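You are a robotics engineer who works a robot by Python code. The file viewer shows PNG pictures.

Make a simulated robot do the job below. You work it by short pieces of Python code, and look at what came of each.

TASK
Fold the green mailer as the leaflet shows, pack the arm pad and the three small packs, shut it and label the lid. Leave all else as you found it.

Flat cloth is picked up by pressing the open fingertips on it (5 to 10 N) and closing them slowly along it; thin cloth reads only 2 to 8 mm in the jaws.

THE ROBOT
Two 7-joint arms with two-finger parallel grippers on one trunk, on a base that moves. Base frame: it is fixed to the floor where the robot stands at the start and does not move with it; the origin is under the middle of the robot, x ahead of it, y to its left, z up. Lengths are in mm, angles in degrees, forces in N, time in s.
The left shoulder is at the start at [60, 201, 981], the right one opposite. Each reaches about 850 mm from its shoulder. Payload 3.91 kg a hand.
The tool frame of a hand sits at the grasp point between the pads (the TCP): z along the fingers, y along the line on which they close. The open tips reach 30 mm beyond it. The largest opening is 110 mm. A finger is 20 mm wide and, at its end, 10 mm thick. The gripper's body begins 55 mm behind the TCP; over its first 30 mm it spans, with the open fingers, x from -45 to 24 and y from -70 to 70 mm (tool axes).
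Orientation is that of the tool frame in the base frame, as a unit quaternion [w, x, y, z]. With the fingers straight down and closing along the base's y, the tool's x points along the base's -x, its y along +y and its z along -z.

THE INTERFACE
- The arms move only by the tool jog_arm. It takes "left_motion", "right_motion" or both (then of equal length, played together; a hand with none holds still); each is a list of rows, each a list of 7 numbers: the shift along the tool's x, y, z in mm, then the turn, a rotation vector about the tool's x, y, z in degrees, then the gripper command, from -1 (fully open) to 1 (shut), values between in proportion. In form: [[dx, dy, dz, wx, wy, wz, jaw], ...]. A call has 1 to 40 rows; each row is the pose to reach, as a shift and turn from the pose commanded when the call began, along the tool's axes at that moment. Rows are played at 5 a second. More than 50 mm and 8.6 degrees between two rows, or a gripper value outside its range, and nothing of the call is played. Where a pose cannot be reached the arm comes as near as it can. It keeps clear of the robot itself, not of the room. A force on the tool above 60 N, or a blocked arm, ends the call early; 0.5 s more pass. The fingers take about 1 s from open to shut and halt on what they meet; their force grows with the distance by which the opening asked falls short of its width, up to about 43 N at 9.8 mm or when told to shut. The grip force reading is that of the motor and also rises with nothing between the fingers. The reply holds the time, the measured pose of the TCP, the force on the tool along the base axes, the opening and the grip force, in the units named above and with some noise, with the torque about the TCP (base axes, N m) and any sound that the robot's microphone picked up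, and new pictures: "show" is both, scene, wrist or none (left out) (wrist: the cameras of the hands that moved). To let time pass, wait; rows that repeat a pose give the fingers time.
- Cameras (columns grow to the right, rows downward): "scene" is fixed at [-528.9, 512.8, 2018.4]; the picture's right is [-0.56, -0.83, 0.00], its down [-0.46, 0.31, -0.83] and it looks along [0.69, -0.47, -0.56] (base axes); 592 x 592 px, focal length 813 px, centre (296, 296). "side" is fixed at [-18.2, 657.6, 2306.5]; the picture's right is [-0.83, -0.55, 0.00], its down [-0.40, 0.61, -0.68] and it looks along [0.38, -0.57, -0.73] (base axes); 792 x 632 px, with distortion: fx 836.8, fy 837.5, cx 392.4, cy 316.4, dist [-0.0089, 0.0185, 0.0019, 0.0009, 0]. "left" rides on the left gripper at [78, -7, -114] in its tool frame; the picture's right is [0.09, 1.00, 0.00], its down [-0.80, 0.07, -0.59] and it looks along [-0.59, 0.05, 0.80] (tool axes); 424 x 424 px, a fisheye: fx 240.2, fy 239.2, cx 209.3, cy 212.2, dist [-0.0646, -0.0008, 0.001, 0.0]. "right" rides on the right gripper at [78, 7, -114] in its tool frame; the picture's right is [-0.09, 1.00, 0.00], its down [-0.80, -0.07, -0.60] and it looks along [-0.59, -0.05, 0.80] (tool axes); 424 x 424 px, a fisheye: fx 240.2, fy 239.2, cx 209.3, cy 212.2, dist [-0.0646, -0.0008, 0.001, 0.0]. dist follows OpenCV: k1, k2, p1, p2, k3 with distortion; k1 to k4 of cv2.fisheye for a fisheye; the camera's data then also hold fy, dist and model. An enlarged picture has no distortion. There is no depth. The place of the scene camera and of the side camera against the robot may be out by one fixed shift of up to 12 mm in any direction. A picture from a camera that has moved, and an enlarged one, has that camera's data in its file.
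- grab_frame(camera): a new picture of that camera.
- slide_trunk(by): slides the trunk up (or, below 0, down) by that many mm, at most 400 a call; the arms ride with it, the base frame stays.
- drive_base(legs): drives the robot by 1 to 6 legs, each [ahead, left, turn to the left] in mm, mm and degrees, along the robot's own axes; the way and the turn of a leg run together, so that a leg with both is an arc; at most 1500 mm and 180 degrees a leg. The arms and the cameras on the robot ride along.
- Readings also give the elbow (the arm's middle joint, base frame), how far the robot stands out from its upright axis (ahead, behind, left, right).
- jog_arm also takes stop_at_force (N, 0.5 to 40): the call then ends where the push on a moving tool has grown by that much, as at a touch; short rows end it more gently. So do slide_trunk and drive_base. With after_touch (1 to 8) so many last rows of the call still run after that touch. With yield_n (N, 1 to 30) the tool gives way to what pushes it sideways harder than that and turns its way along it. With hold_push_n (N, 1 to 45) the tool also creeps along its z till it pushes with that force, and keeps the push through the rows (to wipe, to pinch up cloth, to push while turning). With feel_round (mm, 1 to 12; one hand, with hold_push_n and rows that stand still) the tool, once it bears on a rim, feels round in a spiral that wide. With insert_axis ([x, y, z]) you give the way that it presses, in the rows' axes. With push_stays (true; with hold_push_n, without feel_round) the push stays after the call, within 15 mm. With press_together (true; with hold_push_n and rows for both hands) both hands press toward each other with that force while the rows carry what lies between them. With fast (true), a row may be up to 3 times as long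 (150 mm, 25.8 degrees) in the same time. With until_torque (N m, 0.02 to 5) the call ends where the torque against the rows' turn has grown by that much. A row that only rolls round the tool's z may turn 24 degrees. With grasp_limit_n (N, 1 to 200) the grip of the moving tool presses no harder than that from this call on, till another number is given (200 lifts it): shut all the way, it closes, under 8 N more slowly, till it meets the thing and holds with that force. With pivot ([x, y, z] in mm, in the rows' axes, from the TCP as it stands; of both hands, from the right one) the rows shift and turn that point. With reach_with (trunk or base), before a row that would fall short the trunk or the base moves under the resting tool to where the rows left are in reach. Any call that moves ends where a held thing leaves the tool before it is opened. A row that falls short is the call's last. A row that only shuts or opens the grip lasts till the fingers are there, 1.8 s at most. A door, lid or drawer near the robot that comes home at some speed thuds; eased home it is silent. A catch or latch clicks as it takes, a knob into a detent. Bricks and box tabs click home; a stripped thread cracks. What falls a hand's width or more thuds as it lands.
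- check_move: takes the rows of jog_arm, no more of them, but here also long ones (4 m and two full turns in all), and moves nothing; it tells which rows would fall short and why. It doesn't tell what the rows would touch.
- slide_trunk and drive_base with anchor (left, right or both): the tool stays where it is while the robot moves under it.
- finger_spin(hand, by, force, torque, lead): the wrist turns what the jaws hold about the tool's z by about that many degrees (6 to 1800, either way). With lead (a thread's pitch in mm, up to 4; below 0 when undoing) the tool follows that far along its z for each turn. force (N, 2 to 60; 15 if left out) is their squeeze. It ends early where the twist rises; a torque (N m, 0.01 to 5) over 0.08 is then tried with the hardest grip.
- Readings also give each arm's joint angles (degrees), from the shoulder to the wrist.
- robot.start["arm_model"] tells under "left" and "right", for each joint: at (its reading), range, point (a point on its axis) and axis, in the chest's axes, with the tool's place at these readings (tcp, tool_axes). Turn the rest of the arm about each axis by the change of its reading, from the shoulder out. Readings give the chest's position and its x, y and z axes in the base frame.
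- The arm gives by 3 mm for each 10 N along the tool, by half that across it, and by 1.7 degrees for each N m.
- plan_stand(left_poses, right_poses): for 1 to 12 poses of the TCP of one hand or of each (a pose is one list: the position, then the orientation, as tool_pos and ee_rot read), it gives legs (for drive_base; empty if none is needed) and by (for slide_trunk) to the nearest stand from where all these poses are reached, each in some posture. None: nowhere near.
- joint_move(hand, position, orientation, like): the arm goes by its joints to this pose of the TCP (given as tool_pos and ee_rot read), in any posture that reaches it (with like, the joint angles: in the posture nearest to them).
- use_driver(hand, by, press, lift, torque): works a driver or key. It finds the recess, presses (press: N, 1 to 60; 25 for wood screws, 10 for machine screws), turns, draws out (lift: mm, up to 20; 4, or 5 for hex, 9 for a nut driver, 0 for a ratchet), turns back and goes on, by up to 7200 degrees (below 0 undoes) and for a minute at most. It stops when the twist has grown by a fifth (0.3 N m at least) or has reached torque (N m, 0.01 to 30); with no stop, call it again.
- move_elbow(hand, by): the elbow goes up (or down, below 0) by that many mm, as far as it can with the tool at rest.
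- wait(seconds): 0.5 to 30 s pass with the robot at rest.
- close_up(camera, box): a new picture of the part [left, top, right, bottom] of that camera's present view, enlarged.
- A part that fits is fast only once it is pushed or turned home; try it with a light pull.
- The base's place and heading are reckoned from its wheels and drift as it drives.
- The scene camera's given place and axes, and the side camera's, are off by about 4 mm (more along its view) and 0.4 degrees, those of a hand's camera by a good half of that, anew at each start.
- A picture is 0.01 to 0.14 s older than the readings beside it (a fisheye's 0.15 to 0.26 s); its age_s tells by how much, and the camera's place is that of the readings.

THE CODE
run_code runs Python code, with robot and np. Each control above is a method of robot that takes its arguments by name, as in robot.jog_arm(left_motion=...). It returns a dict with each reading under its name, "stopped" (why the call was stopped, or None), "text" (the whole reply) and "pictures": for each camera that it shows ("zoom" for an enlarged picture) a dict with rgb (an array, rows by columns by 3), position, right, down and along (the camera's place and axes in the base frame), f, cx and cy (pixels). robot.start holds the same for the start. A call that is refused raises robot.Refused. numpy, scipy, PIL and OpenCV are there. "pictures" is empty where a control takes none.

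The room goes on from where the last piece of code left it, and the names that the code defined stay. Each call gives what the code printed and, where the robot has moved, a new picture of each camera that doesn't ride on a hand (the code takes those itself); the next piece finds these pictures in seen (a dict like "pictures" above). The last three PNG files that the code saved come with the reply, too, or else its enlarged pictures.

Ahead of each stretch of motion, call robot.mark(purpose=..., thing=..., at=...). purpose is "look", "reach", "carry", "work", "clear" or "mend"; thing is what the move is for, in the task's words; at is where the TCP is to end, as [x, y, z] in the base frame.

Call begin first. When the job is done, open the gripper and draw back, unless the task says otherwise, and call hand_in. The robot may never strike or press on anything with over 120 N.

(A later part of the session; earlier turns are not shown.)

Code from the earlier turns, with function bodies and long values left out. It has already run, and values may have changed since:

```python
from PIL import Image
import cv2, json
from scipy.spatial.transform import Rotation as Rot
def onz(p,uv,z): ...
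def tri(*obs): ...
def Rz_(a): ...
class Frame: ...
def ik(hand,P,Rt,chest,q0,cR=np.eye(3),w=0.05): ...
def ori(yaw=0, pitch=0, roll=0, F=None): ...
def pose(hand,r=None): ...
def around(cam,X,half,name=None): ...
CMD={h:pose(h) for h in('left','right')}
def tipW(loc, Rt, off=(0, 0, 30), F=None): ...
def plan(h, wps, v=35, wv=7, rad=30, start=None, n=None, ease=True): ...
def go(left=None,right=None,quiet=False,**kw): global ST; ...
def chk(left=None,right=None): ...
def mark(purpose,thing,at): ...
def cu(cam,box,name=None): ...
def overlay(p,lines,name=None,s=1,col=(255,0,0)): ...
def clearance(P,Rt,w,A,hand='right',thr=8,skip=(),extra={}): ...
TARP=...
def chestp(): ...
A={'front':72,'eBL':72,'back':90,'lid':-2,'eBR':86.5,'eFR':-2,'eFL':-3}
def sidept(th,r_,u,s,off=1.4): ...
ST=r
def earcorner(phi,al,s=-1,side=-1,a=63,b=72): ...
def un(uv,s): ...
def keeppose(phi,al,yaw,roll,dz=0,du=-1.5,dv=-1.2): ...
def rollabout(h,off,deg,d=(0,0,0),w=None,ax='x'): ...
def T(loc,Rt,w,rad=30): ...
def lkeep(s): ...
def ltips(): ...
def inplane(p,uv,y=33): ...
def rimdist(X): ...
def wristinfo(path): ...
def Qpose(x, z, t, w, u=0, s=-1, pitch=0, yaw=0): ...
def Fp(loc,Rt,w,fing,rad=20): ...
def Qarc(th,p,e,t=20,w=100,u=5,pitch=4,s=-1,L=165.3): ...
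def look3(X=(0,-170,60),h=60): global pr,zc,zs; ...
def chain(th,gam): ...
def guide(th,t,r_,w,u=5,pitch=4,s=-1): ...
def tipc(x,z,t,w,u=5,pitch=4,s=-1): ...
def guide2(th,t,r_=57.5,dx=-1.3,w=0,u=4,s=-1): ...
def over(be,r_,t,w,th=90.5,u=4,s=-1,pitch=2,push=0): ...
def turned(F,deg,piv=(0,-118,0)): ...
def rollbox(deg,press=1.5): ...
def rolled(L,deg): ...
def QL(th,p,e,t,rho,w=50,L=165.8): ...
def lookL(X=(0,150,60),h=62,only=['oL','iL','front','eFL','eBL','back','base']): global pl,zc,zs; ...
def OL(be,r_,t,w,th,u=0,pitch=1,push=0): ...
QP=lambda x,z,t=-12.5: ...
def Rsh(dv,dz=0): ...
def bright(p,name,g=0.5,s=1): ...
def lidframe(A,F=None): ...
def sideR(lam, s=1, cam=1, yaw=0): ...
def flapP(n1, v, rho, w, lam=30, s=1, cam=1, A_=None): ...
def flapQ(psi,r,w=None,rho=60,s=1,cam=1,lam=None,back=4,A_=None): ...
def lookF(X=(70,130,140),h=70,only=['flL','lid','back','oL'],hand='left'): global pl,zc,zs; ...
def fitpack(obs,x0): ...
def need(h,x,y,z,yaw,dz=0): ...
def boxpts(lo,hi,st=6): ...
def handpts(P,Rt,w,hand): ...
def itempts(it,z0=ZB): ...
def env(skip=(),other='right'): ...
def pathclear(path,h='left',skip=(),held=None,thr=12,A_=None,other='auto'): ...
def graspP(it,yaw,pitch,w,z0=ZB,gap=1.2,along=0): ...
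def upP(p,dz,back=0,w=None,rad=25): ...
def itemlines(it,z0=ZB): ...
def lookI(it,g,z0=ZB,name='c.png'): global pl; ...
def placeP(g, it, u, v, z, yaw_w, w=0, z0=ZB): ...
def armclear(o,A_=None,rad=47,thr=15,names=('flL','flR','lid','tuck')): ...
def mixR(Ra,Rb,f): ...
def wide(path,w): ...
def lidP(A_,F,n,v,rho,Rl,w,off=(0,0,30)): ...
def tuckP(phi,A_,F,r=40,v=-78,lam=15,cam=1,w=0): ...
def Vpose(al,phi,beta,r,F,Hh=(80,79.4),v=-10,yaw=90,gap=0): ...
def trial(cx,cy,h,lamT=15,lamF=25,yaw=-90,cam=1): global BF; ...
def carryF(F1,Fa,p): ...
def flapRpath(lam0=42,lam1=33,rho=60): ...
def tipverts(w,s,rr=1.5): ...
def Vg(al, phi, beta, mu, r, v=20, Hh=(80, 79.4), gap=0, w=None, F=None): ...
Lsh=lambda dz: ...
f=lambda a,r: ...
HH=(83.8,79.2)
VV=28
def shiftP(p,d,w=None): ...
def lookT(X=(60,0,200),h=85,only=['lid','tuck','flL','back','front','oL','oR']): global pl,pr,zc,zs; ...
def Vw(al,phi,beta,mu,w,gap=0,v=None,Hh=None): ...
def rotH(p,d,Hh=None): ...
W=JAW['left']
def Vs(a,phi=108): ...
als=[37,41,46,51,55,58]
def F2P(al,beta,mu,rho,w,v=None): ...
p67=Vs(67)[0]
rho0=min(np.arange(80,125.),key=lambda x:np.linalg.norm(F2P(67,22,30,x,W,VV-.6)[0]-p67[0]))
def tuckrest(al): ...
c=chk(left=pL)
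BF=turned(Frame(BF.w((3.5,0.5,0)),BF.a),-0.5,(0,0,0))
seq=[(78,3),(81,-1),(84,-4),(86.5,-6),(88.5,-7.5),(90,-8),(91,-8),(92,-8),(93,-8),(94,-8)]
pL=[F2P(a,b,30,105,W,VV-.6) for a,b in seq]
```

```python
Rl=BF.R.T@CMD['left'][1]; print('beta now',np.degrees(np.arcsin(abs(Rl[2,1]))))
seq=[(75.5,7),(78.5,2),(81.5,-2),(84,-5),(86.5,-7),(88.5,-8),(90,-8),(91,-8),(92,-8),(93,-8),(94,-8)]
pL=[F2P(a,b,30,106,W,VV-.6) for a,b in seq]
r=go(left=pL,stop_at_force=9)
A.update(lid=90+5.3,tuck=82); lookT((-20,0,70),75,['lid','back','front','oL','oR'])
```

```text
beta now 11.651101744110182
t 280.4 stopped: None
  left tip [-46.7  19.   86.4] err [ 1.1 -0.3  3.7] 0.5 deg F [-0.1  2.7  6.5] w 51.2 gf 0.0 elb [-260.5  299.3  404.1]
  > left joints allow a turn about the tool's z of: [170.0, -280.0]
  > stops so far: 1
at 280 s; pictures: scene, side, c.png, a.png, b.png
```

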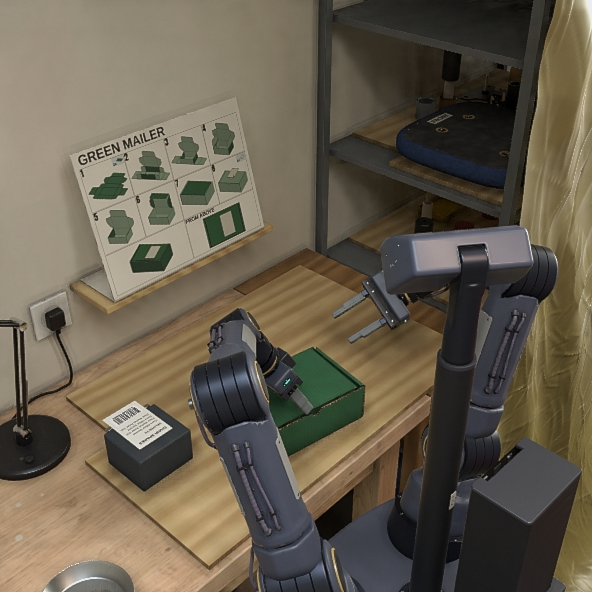

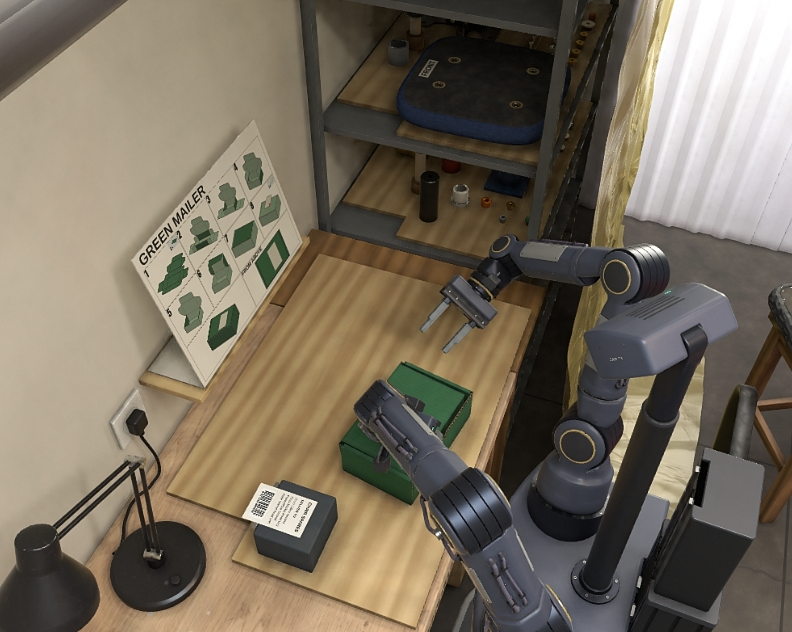

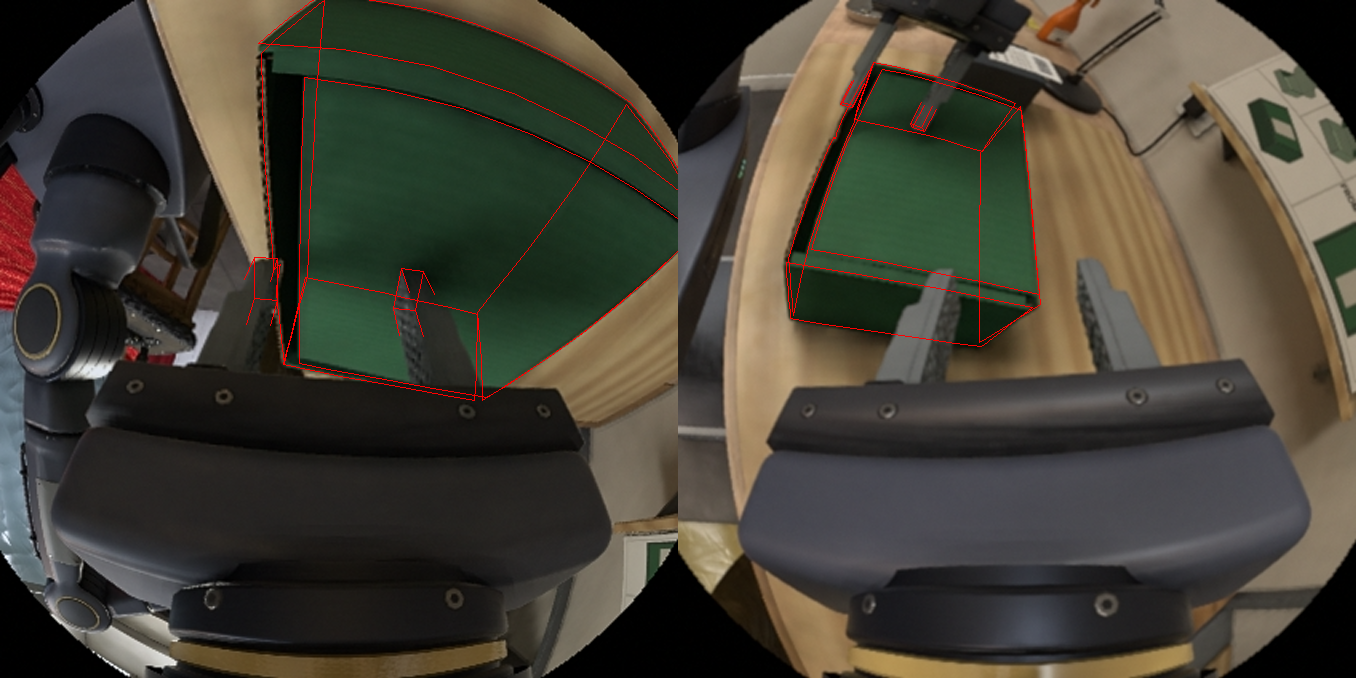

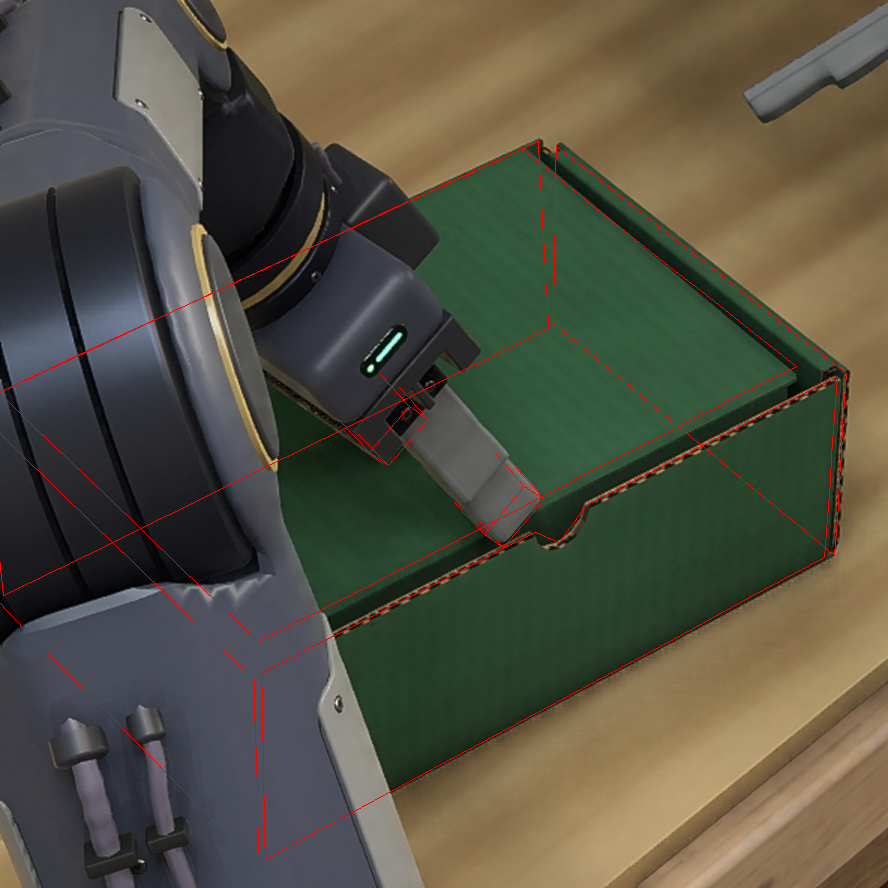

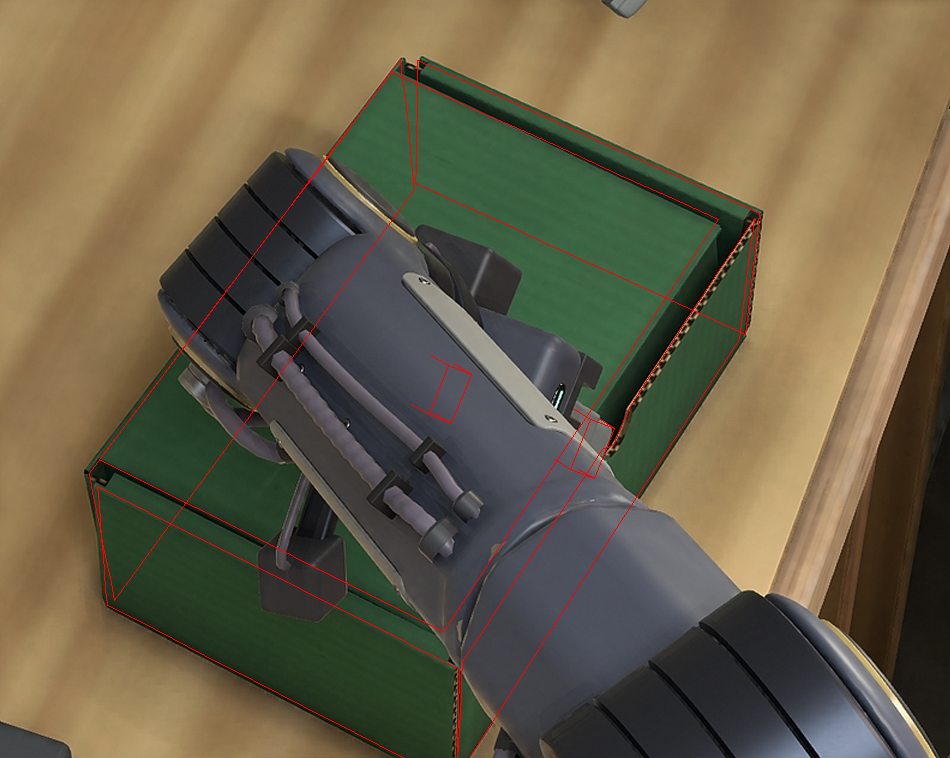

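```python
Pc,Rc=CMD['left']; s2=1 if (BF.R.T@Rc)[0,1]>0 else -1
V2=np.array([BF.l(Pc+Rc@x) for x in tipverts(W,s2)]); print(V2); Pm,Rm_=pose('left'); print(np.array([BF.l(Pm+Rm_@x) for x in tipverts(51.2,s2)]))
k=int(np.argmin([x[2] if i%2==0 else 999 for i,x in enumerate(V2)])); u2,v2,_=V2[k]; zl=V2[:,2].min(); print(k,u2,v2,zl)
def SQ(u,beta,w,z,mu=30):
    Rl=Rot.from_euler('y',-beta,degrees=True).as_matrix()@BF.R.T@ori(-90,mu,0); V=tipverts(w,s2)@Rl.T
    O=np.array([u,v2,0])-V[k]; O[2]=z-V[:,2].min(); return (BF.w(O),BF.R@Rl,w)
sq1=[SQ(u2,-7,60,zl),SQ(u2,-2,66,zl),SQ(u2,4,66,zl-1),SQ(u2,10,66,zl-2.2),SQ(u2,14,66,zl-3.5)]
sq2=[SQ(u2-0.5,14,61,zl-3.8),SQ(u2-3,14,56,zl-3.8),SQ(u2-6,14,51.5,zl-3.8),SQ(u2-9.5,14,47,zl-3.8)]
for p in sq1+sq2: print(np.round(min([BF.l(p[0]+p[1]@x) for x in tipverts(p[2],-s2)[::2]],key=lambda x:x[2]),1),clearance(*p,dict(A,lid=96.5),'left',thr=6,skip=('lid',)))
c=chk(left=sq1+sq2)
```

```text
[[-21.1  12.7  84.6]
 [-14.1  12.7  83.6]
 [-22.2  27.4  76.2]
 [-15.3  27.4  75.2]]
[[-20.2  12.5  88.4]
 [-13.2  12.6  87.5]
 [-21.4  27.3  80.1]
 [-14.4  27.3  79.1]]
2 -22.24633056553079 27.400000000000002 75.1797860272469
[-82.7  27.4  83.5] ['front:tip- 5']
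[-89.1  27.4  77.8] []
[-89.   27.4  69.5] []
[-88.1  27.4  61.4] []
[-87.2  27.4  55.5] []
[-82.8  27.4  56.4] ['front:tip- 4']
[-80.5  27.4  57.6] ['front:tip- 2,fin- 6']
[-79.1  27.4  58.7] ['front:tip- 0,fin- 4']
[-78.2  27.4  59.8] ['front:tip- -1,fin- 4']
9 rows: every row is in reach
at 280 s; pictures: scene, side
```

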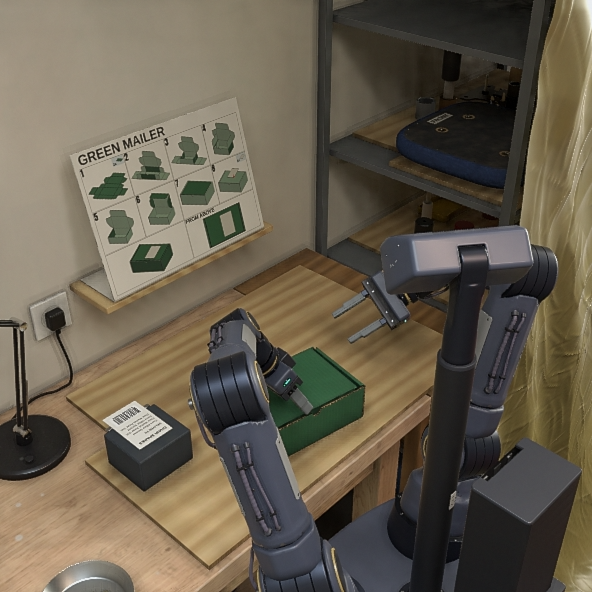

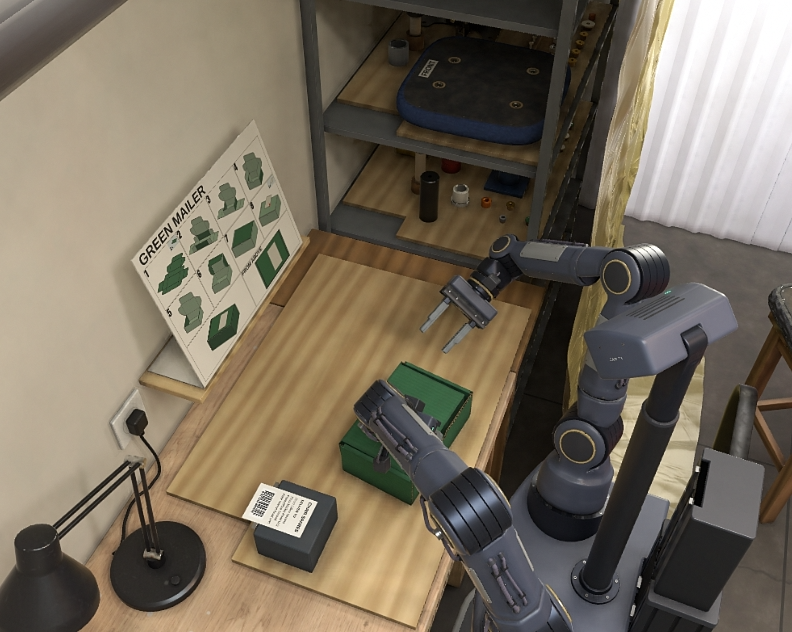

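```python
sq1=[SQ(u2,-8,62,zl),SQ(u2,-5,66,zl),SQ(u2,0,66,zl-0.5),SQ(u2,5,66,zl-2),SQ(u2,10,66,zl-3.5)]
sq2=[SQ(u2-0.5,10,60,zl-4),SQ(u2-3,10,55,zl-4),SQ(u2-6,10,50.5,zl-4),SQ(u2-9.5,10,45.5,zl-4)]
mark('work','green mailer: lid',sq2[-1][0]); r=go(left=sq1+sq2+[sq2[-1]])
A.update(back=89.5,lid=91.5,front=90,tuck=88); lookT((-20,0,70),75,['lid','back','front','oL','oR'])
```

```text
t 282.5 stopped: None
  left tip [-53.1  18.9  77.4] err [ 1.6 -0.2  7.2] 1.0 deg F [ 0.   0.8 14.9] w 47.3 gf 7.9 elb [-306.2  318.7  413.5]
  > left joints allow a turn about the tool's z of: [170.0, -280.0]
  > stops so far: 1
at 283 s; pictures: scene, side, c.png, a.png, b.png
```

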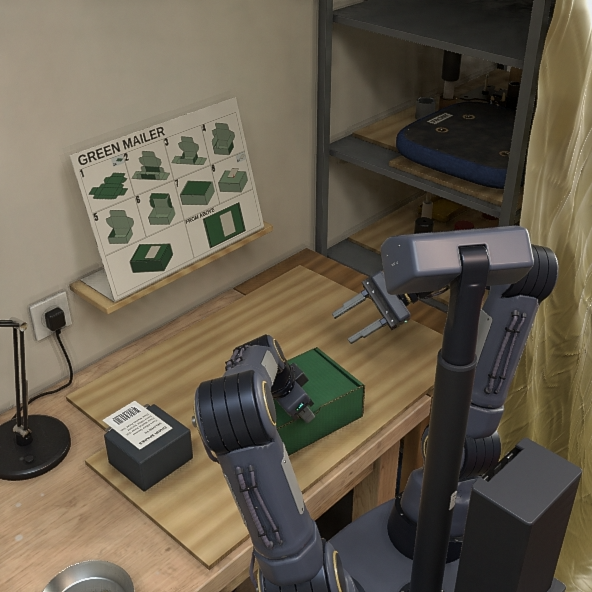

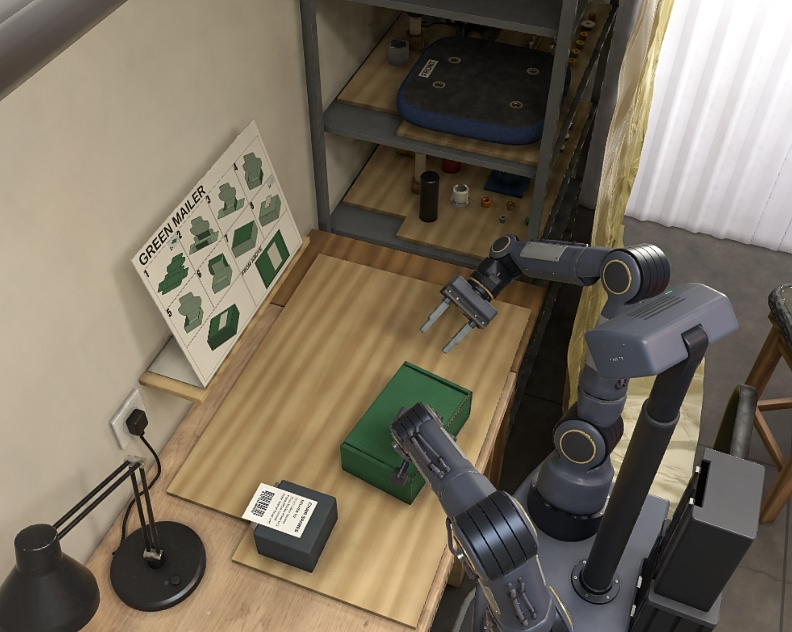

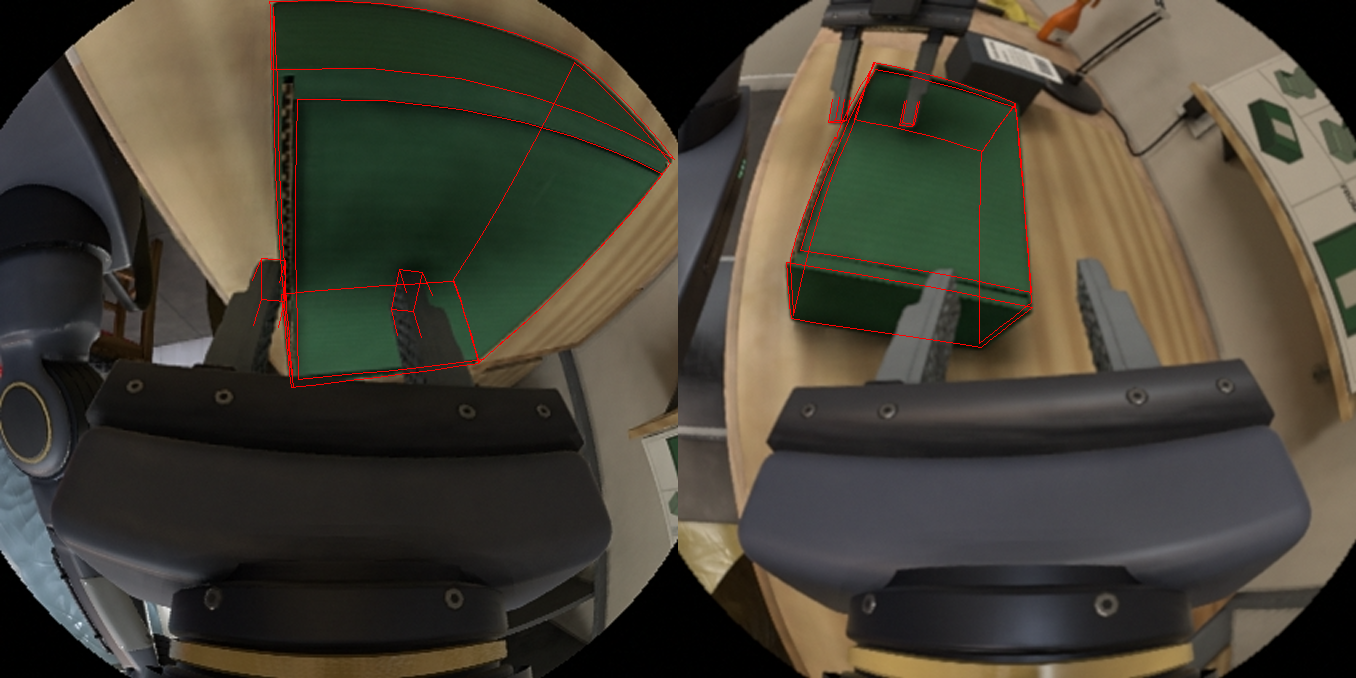

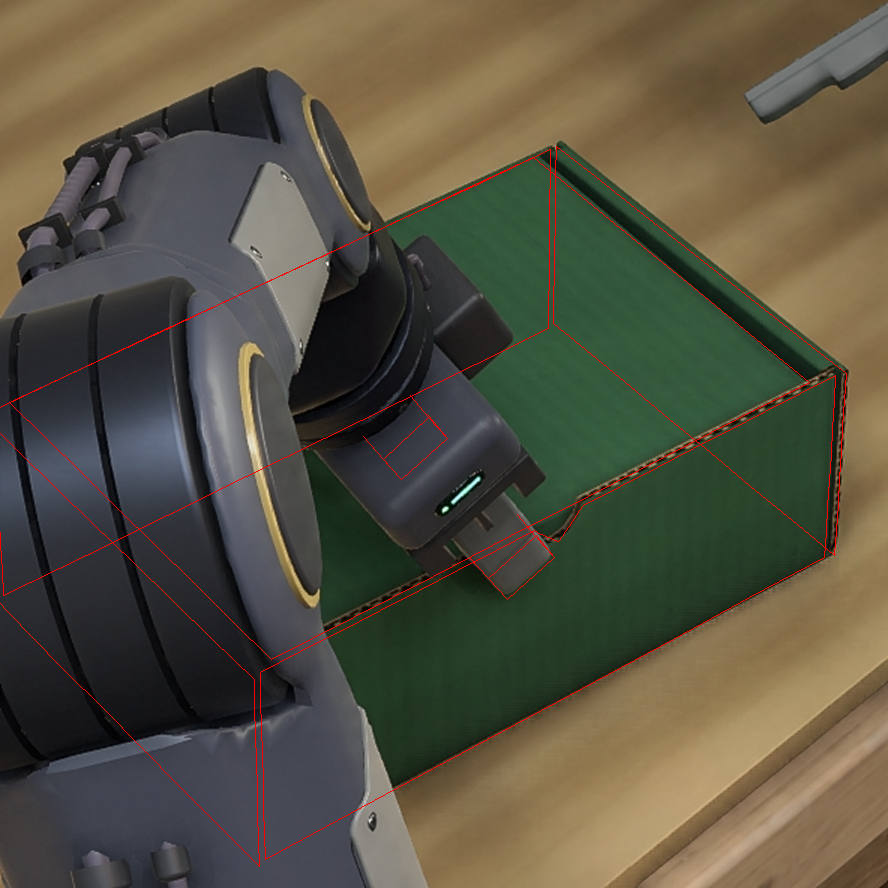

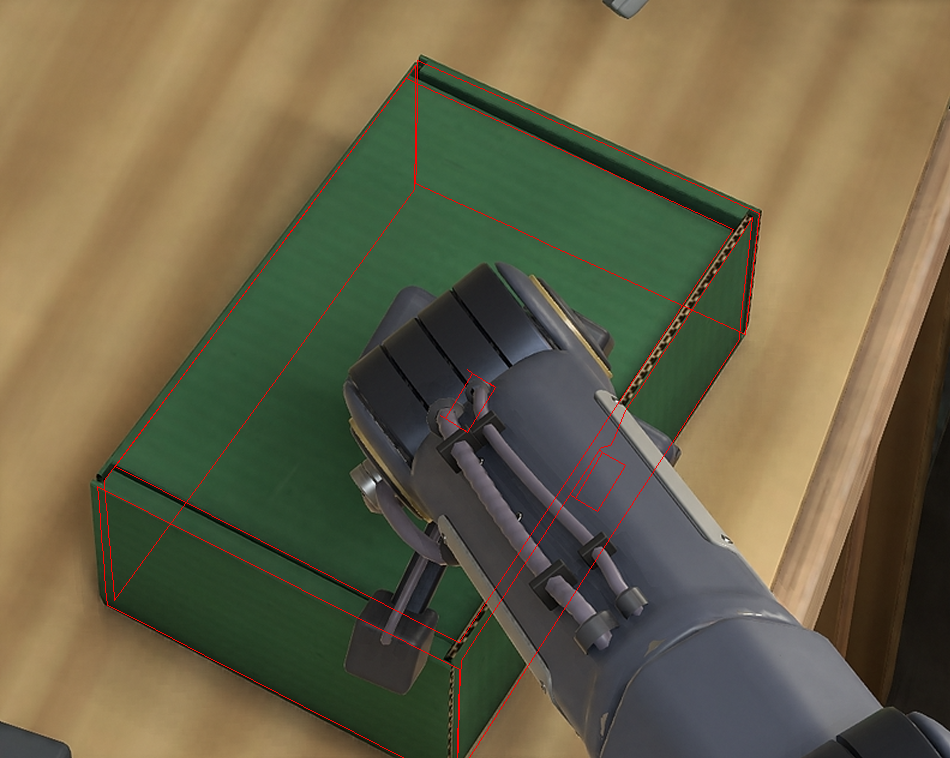

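```python
lc=around('scene',np.array([590,120,950.]),48); Image.fromarray(cv2.resize(lc['rgb'],None,fx=1.6,fy=1.6,interpolation=cv2.INTER_CUBIC)).save('a.png')
ls=around('side',np.array([580,120,950.]),50); Image.fromarray(cv2.resize(ls['rgb'],None,fx=1.4,fy=1.4,interpolation=cv2.INTER_CUBIC)).save('b.png')
lf=cu('scene',[165,155,270,260]); Image.fromarray(cv2.resize(lf['rgb'],None,fx=1.7,fy=1.7,interpolation=cv2.INTER_CUBIC)).save('c.png')
```

```text
at 283 s; pictures: a.png, b.png, c.png
```

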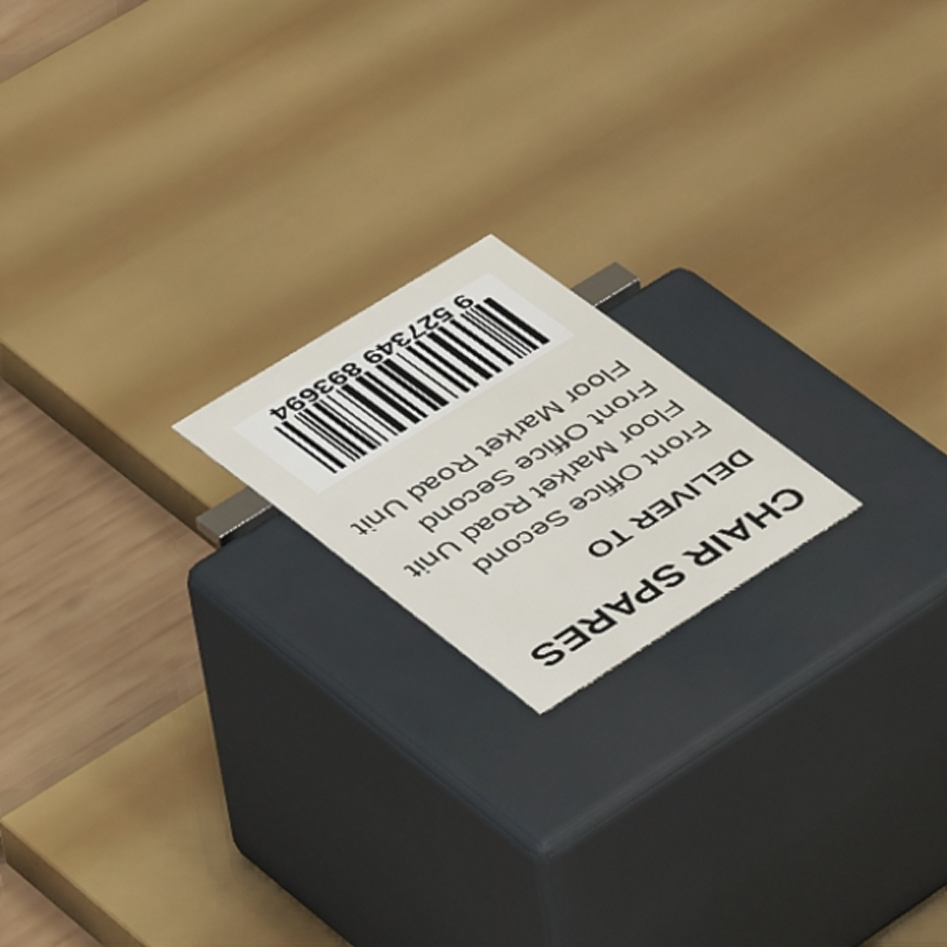

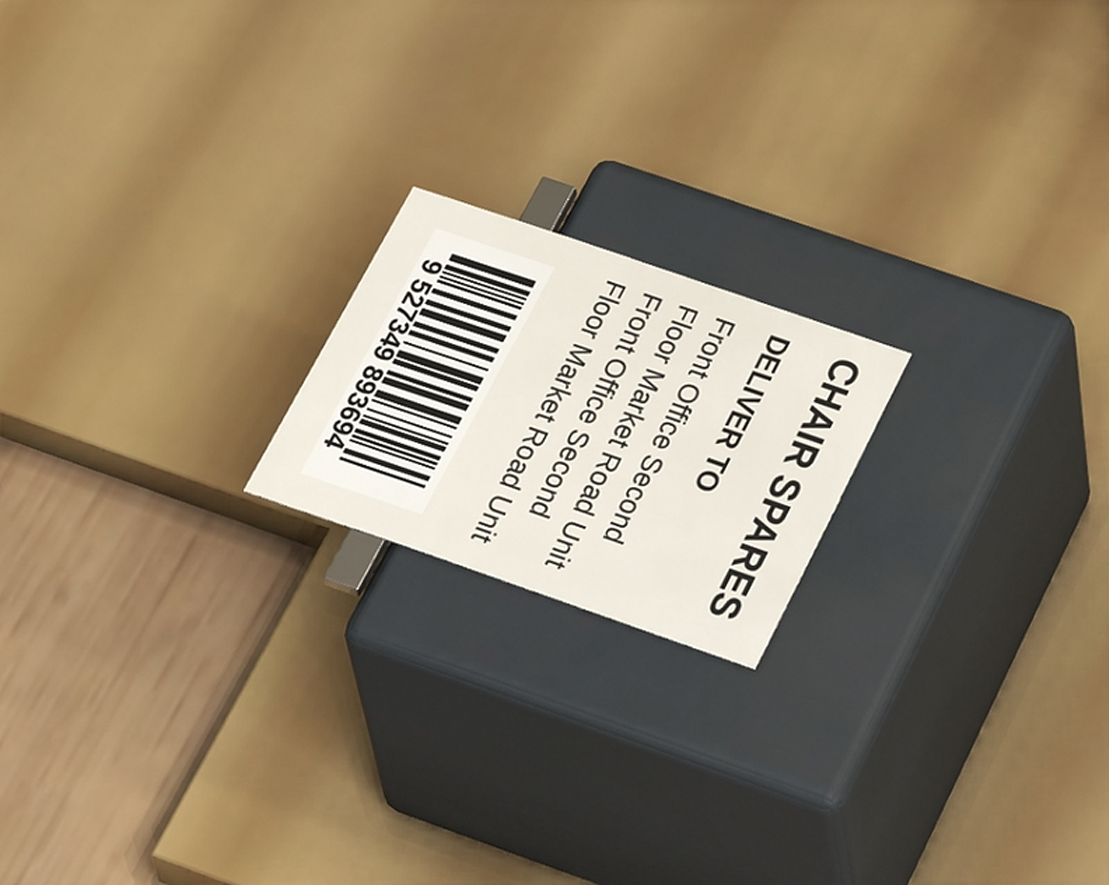

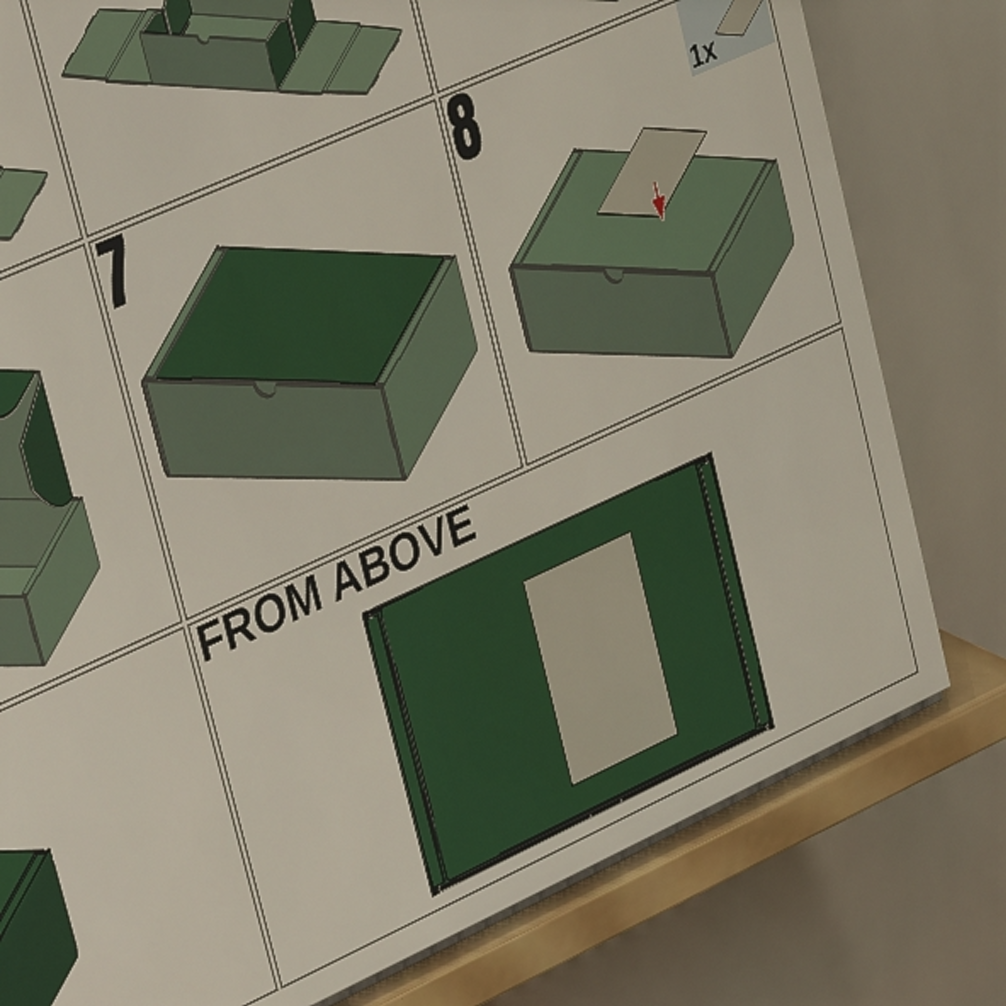

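```python
src=np.float32([(363,613),(711,453),(773,726),(434,896)]); dst=np.float32([(78,122),(78,-122),(-78,-122),(-78,122)])
Hm=cv2.getPerspectiveTransform(src,dst); Lc=cv2.perspectiveTransform(np.float32([[(524,582),(631,532),(678,733),(573,785)]]),Hm)[0]; print(Lc,Lc.mean(0))
LB=[]
for nm,a,b in[('far R',(491,234),(414,186)),('far L',(172,427),(244,490)),('near L',(540,714),(755,669)),('near R',(863,505),(912,353)),('plate far R',(616,262),(543,177)),('plate far L',(197,516),(326,578)),('plate near L',(220,535),(358,590)),('plate near R',(639,282),(576,188))]:
    X,e=tri((lc,un(a,1.6)),(ls,un(b,1.4))); print(nm,X,e); LB.append(X)
LB=np.array(LB); ax=(LB[0]+LB[1]-LB[2]-LB[3])/2; print('len',np.linalg.norm(ax),'heading',np.degrees(np.arctan2(ax[1],ax[0])),'width',np.linalg.norm(LB[0]-LB[1]),np.linalg.norm(LB[2]-LB[3]))
LF=Frame(LB[:4].mean(0),np.degrees(np.arctan2(ax[1],ax[0]))); print(np.array([LF.l(x) for x in LB]))
print('disp top',[LF.l(onz(ls,un(a,1.4),LB[2,2]-1)) for a in[(604,161),(1072,316),(833,808),(347,630)]])
rr=around('right',LF.o,45); overlay(rr,[list(LB[[0,1,2,3,0]])],'c.png',2);
```

```text
[[ 56.6  18.4]
 [ 56.7 -57.5]
 [-57.1 -57.6]
 [-57.1  18.3]] [ -0.2 -19.6]
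far R [639.1  96.  966.2] [0.1 0.1]
far L [622.6 169.7 965.6] [0.2 0.2]
near L [511.2 144.9 967.3] [0.1 0.1]
near R [528.   70.8 967.2] [0.1 0.1]
plate far R [618.1  79.2 965.8] [0.2 0.2]
plate far L [595.4 176.1 966.9] [0.3 0.3]
plate near L [588.5 174.5 966.7] [0.3 0.3]
plate near R [610.8  77.6 965.4] [0.1 0.1]
len 114.05397627277587 heading 12.66323337028409 width 75.52635674552445 75.96602239181006
[[ 57.  -37.8  -0.4]
 [ 57.1  37.8  -1. ]
 [-57.1  38.    0.7]
 [-56.9 -38.    0.6]
 [ 32.8 -49.6  -0.7]
 [ 31.9  50.    0.4]
 [ 24.8  49.9   0.1]
 [ 25.4 -49.5  -1.1]]
disp top [array([ 22.4, -57.1,  -0.3]), array([-83.9, -58. ,  -0.3]), array([-83.8,  59.4,  -0.3]), array([22.9, 58.8, -0.3])]
at 283 s; pictures: c.png
```

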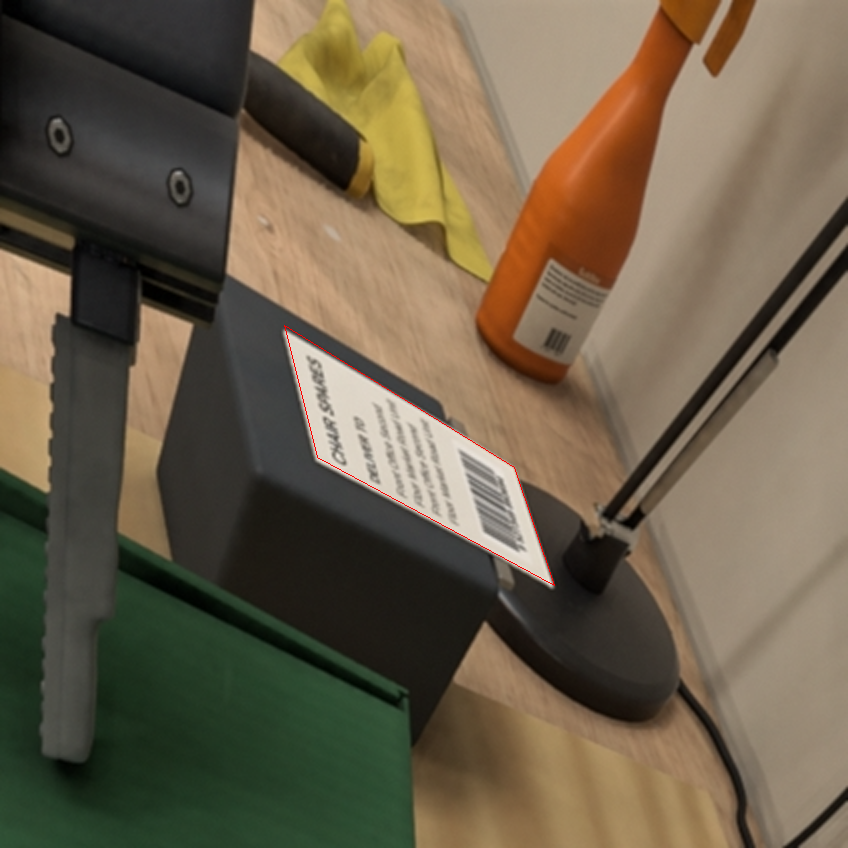

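```python
DISP=np.concatenate([LF.w(boxpts((-84,-58,-74),(22.5,59,-1))),LF.w(boxpts((25,-50,-8),(32.5,50,-0.5),3))])
def labR(F,yaw=0,tilt=0,roll=0):
    # fingers point along the frame's +v (turned by yaw, dipped by tilt), closing vertically, camera toward the front; roll>0 lowers the near end
    R_=np.array([[-1,0,0],[0,0,1],[0,1,0]],float)
    return F.R@Rot.from_euler('y',-roll,degrees=True).as_matrix()@Rz_(yaw)@Rot.from_euler('x',-tilt,degrees=True).as_matrix()@R_
print(np.linalg.det(labR(LF)))
def labP(F,loc,w,**k): Rt=labR(F,**k); return (F.w(loc)-30*Rt[:,2],Rt,w)
def armsimT(h,path,dz=0,q0=None):
    q=np.array(ST[h+'_joint angles'] if q0 is None else q0,float); ch,cR=chestp(); ch=ch+np.array([0,0,dz]); out=[]
    for P,Rt,w in path:
        q,e,ea,pts=ik(h,P,Rt,ch,q,cR,w=0.02); segs=np.concatenate([np.linspace(pts[1],pts[3],20),np.linspace(pts[3],pts[5],20),np.linspace(pts[5],P,10)])
        out.append((q,e,np.linalg.norm(segs[:,None]-TARP[None],axis=2).min(),pts))
    return out
BOXP=BF.w(boxpts((-78,-122,-3),(78,122,82),8))
def fore(o): return [round(float(np.linalg.norm(np.linspace(x[3][3],x[3][5],40)[:,None]-BOXP[None],axis=2).min()-47)) for x in o]
for dz in(0,120):
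  for yaw in(0,8,14):
    g=labP(LF,(47.5,-24,-0.4),24,yaw=yaw); st=(CMD['right'][0]+np.array([0,0,dz]),CMD['right'][1],50)
    mid=labP(BF,(150,-60,135+dz*.3),30,yaw=yaw,tilt=8); prep=(g[0]-45*g[1][:,2],g[1],24)
    pth=plan('right',[mid+(60,),prep+(25,),g+(0,)],v=36,wv=7.5,start=st); o=armsimT('right',pth,dz)
    print(dz,yaw,len(pth),'err %.0f tarp %.0f'%(max(x[1] for x in o),min(x[2] for x in o)),o[-1][0],'fore',fore(o)[-6:],'el',o[-1][3][3],clearance(*g,A,'right',thr=30,extra={'disp':DISP}))
```

```text
1.0000000000000002
0 0 19 err 0 tarp 95 [ -9.   62.9   2.2  68.3  78.1  69.8 -37. ] fore [39, 33, 29, 23, 20, 18] el [ 473.8 -278.3 1142.4] ['back:cam 3', 'lid:cam 4', 'eBL:cam 3', 'flL:cam 7', 'oL:cam 1', 'iL:cam 7', 'disp:tip- 5,fin- 5,tip+ 12']
0 8 20 err 0 tarp 95 [ -9.   67.9   1.9  57.2  71.8  78.4 -29.8] fore [51, 45, 38, 30, 25, 23] el [ 483.7 -265.1 1117.8] ['back:cam 23', 'lid:cam 23', 'eBL:cam 23', 'flL:cam 26', 'oL:cam 23', 'iL:cam 26', 'disp:tip- 5,fin- 8,tip+ 12']
0 14 21 err 0 tarp 95 [ -9.2  72.5   2.   47.4  68.3  85.4 -24.4] fore [54, 47, 37, 26, 22, 21] el [ 490.4 -252.3 1094.4] ['disp:tip- 6,fin- 10,tip+ 12']
120 0 20 err 0 tarp 85 [ -4.   77.2   3.3  62.9  76.7  70.5 -46.6] fore [56, 51, 46, 40, 35, 33] el [ 504.1 -267.7 1180. ] ['back:cam 3', 'lid:cam 4', 'eBL:cam 3', 'flL:cam 7', 'oL:cam 1', 'iL:cam 7', 'disp:tip- 5,fin- 5,tip+ 12']
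120 8 20 err 0 tarp 85 [ -4.5  81.9   2.9  51.2  69.6  78.7 -38.2] fore [77, 70, 62, 52, 45, 43] el [ 506.5 -254.7 1155.4] ['back:cam 23', 'lid:cam 23', 'eBL:cam 23', 'flL:cam 26', 'oL:cam 23', 'iL:cam 26', 'disp:tip- 5,fin- 8,tip+ 12']
120 14 21 err 0 tarp 85 [ -5.1  86.6   2.8  40.3  65.6  85.8 -31.9] fore [85, 76, 65, 50, 44, 42] el [ 506.6 -241.8 1130.6] ['disp:tip- 6,fin- 10,tip+ 12']
at 283 s; pictures: none, as the robot has not moved
```

```python
rel=[SQ(u2-8.5,10,52,zl+1),SQ(u2-8.5,10,56,zl+7)]
Rw=ori(-25,14,0); Rm=mixR(rel[-1][1],Rw,.15)
pth=rel+plan('left',[(rel[-1][0]+BF.R@np.array([-3,8,30]),Rm,54,18),(tipW((-55,120,128),Rw),Rw,30,0)],v=32,wv=7.5,start=rel[-1])
pathclear(pth,thr=8); c=chk(left=pth)
if 'every row' in c['text']:
    mark('clear','green mailer: lid',pth[-1][0]); r=go(left=pth)
    lookT((0,0,70),70,['lid','back','front','oL','oR'])
```

```text
0 [-57.3  19.3  74.5] ['front:tip- 5', 'lid:tip+ -3']
  1 [-59.3  19.3  80.1] ['lid:tip+ 1']
13 rows: every row is in reach
t 286.0 stopped: None
  left tip [-52.7 120.7 128.5] err [2.3 0.6 0.5] 0.4 deg F [ 0.3 -0.3  1.5] w 29.8 gf 0.0 elb [-347.3  335.2  414.3]
  > left joints allow a turn about the tool's z of: [190.0, -160.0]
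  > stops so far: 1
at 286 s; pictures: scene, side, c.png, a.png, b.png
```

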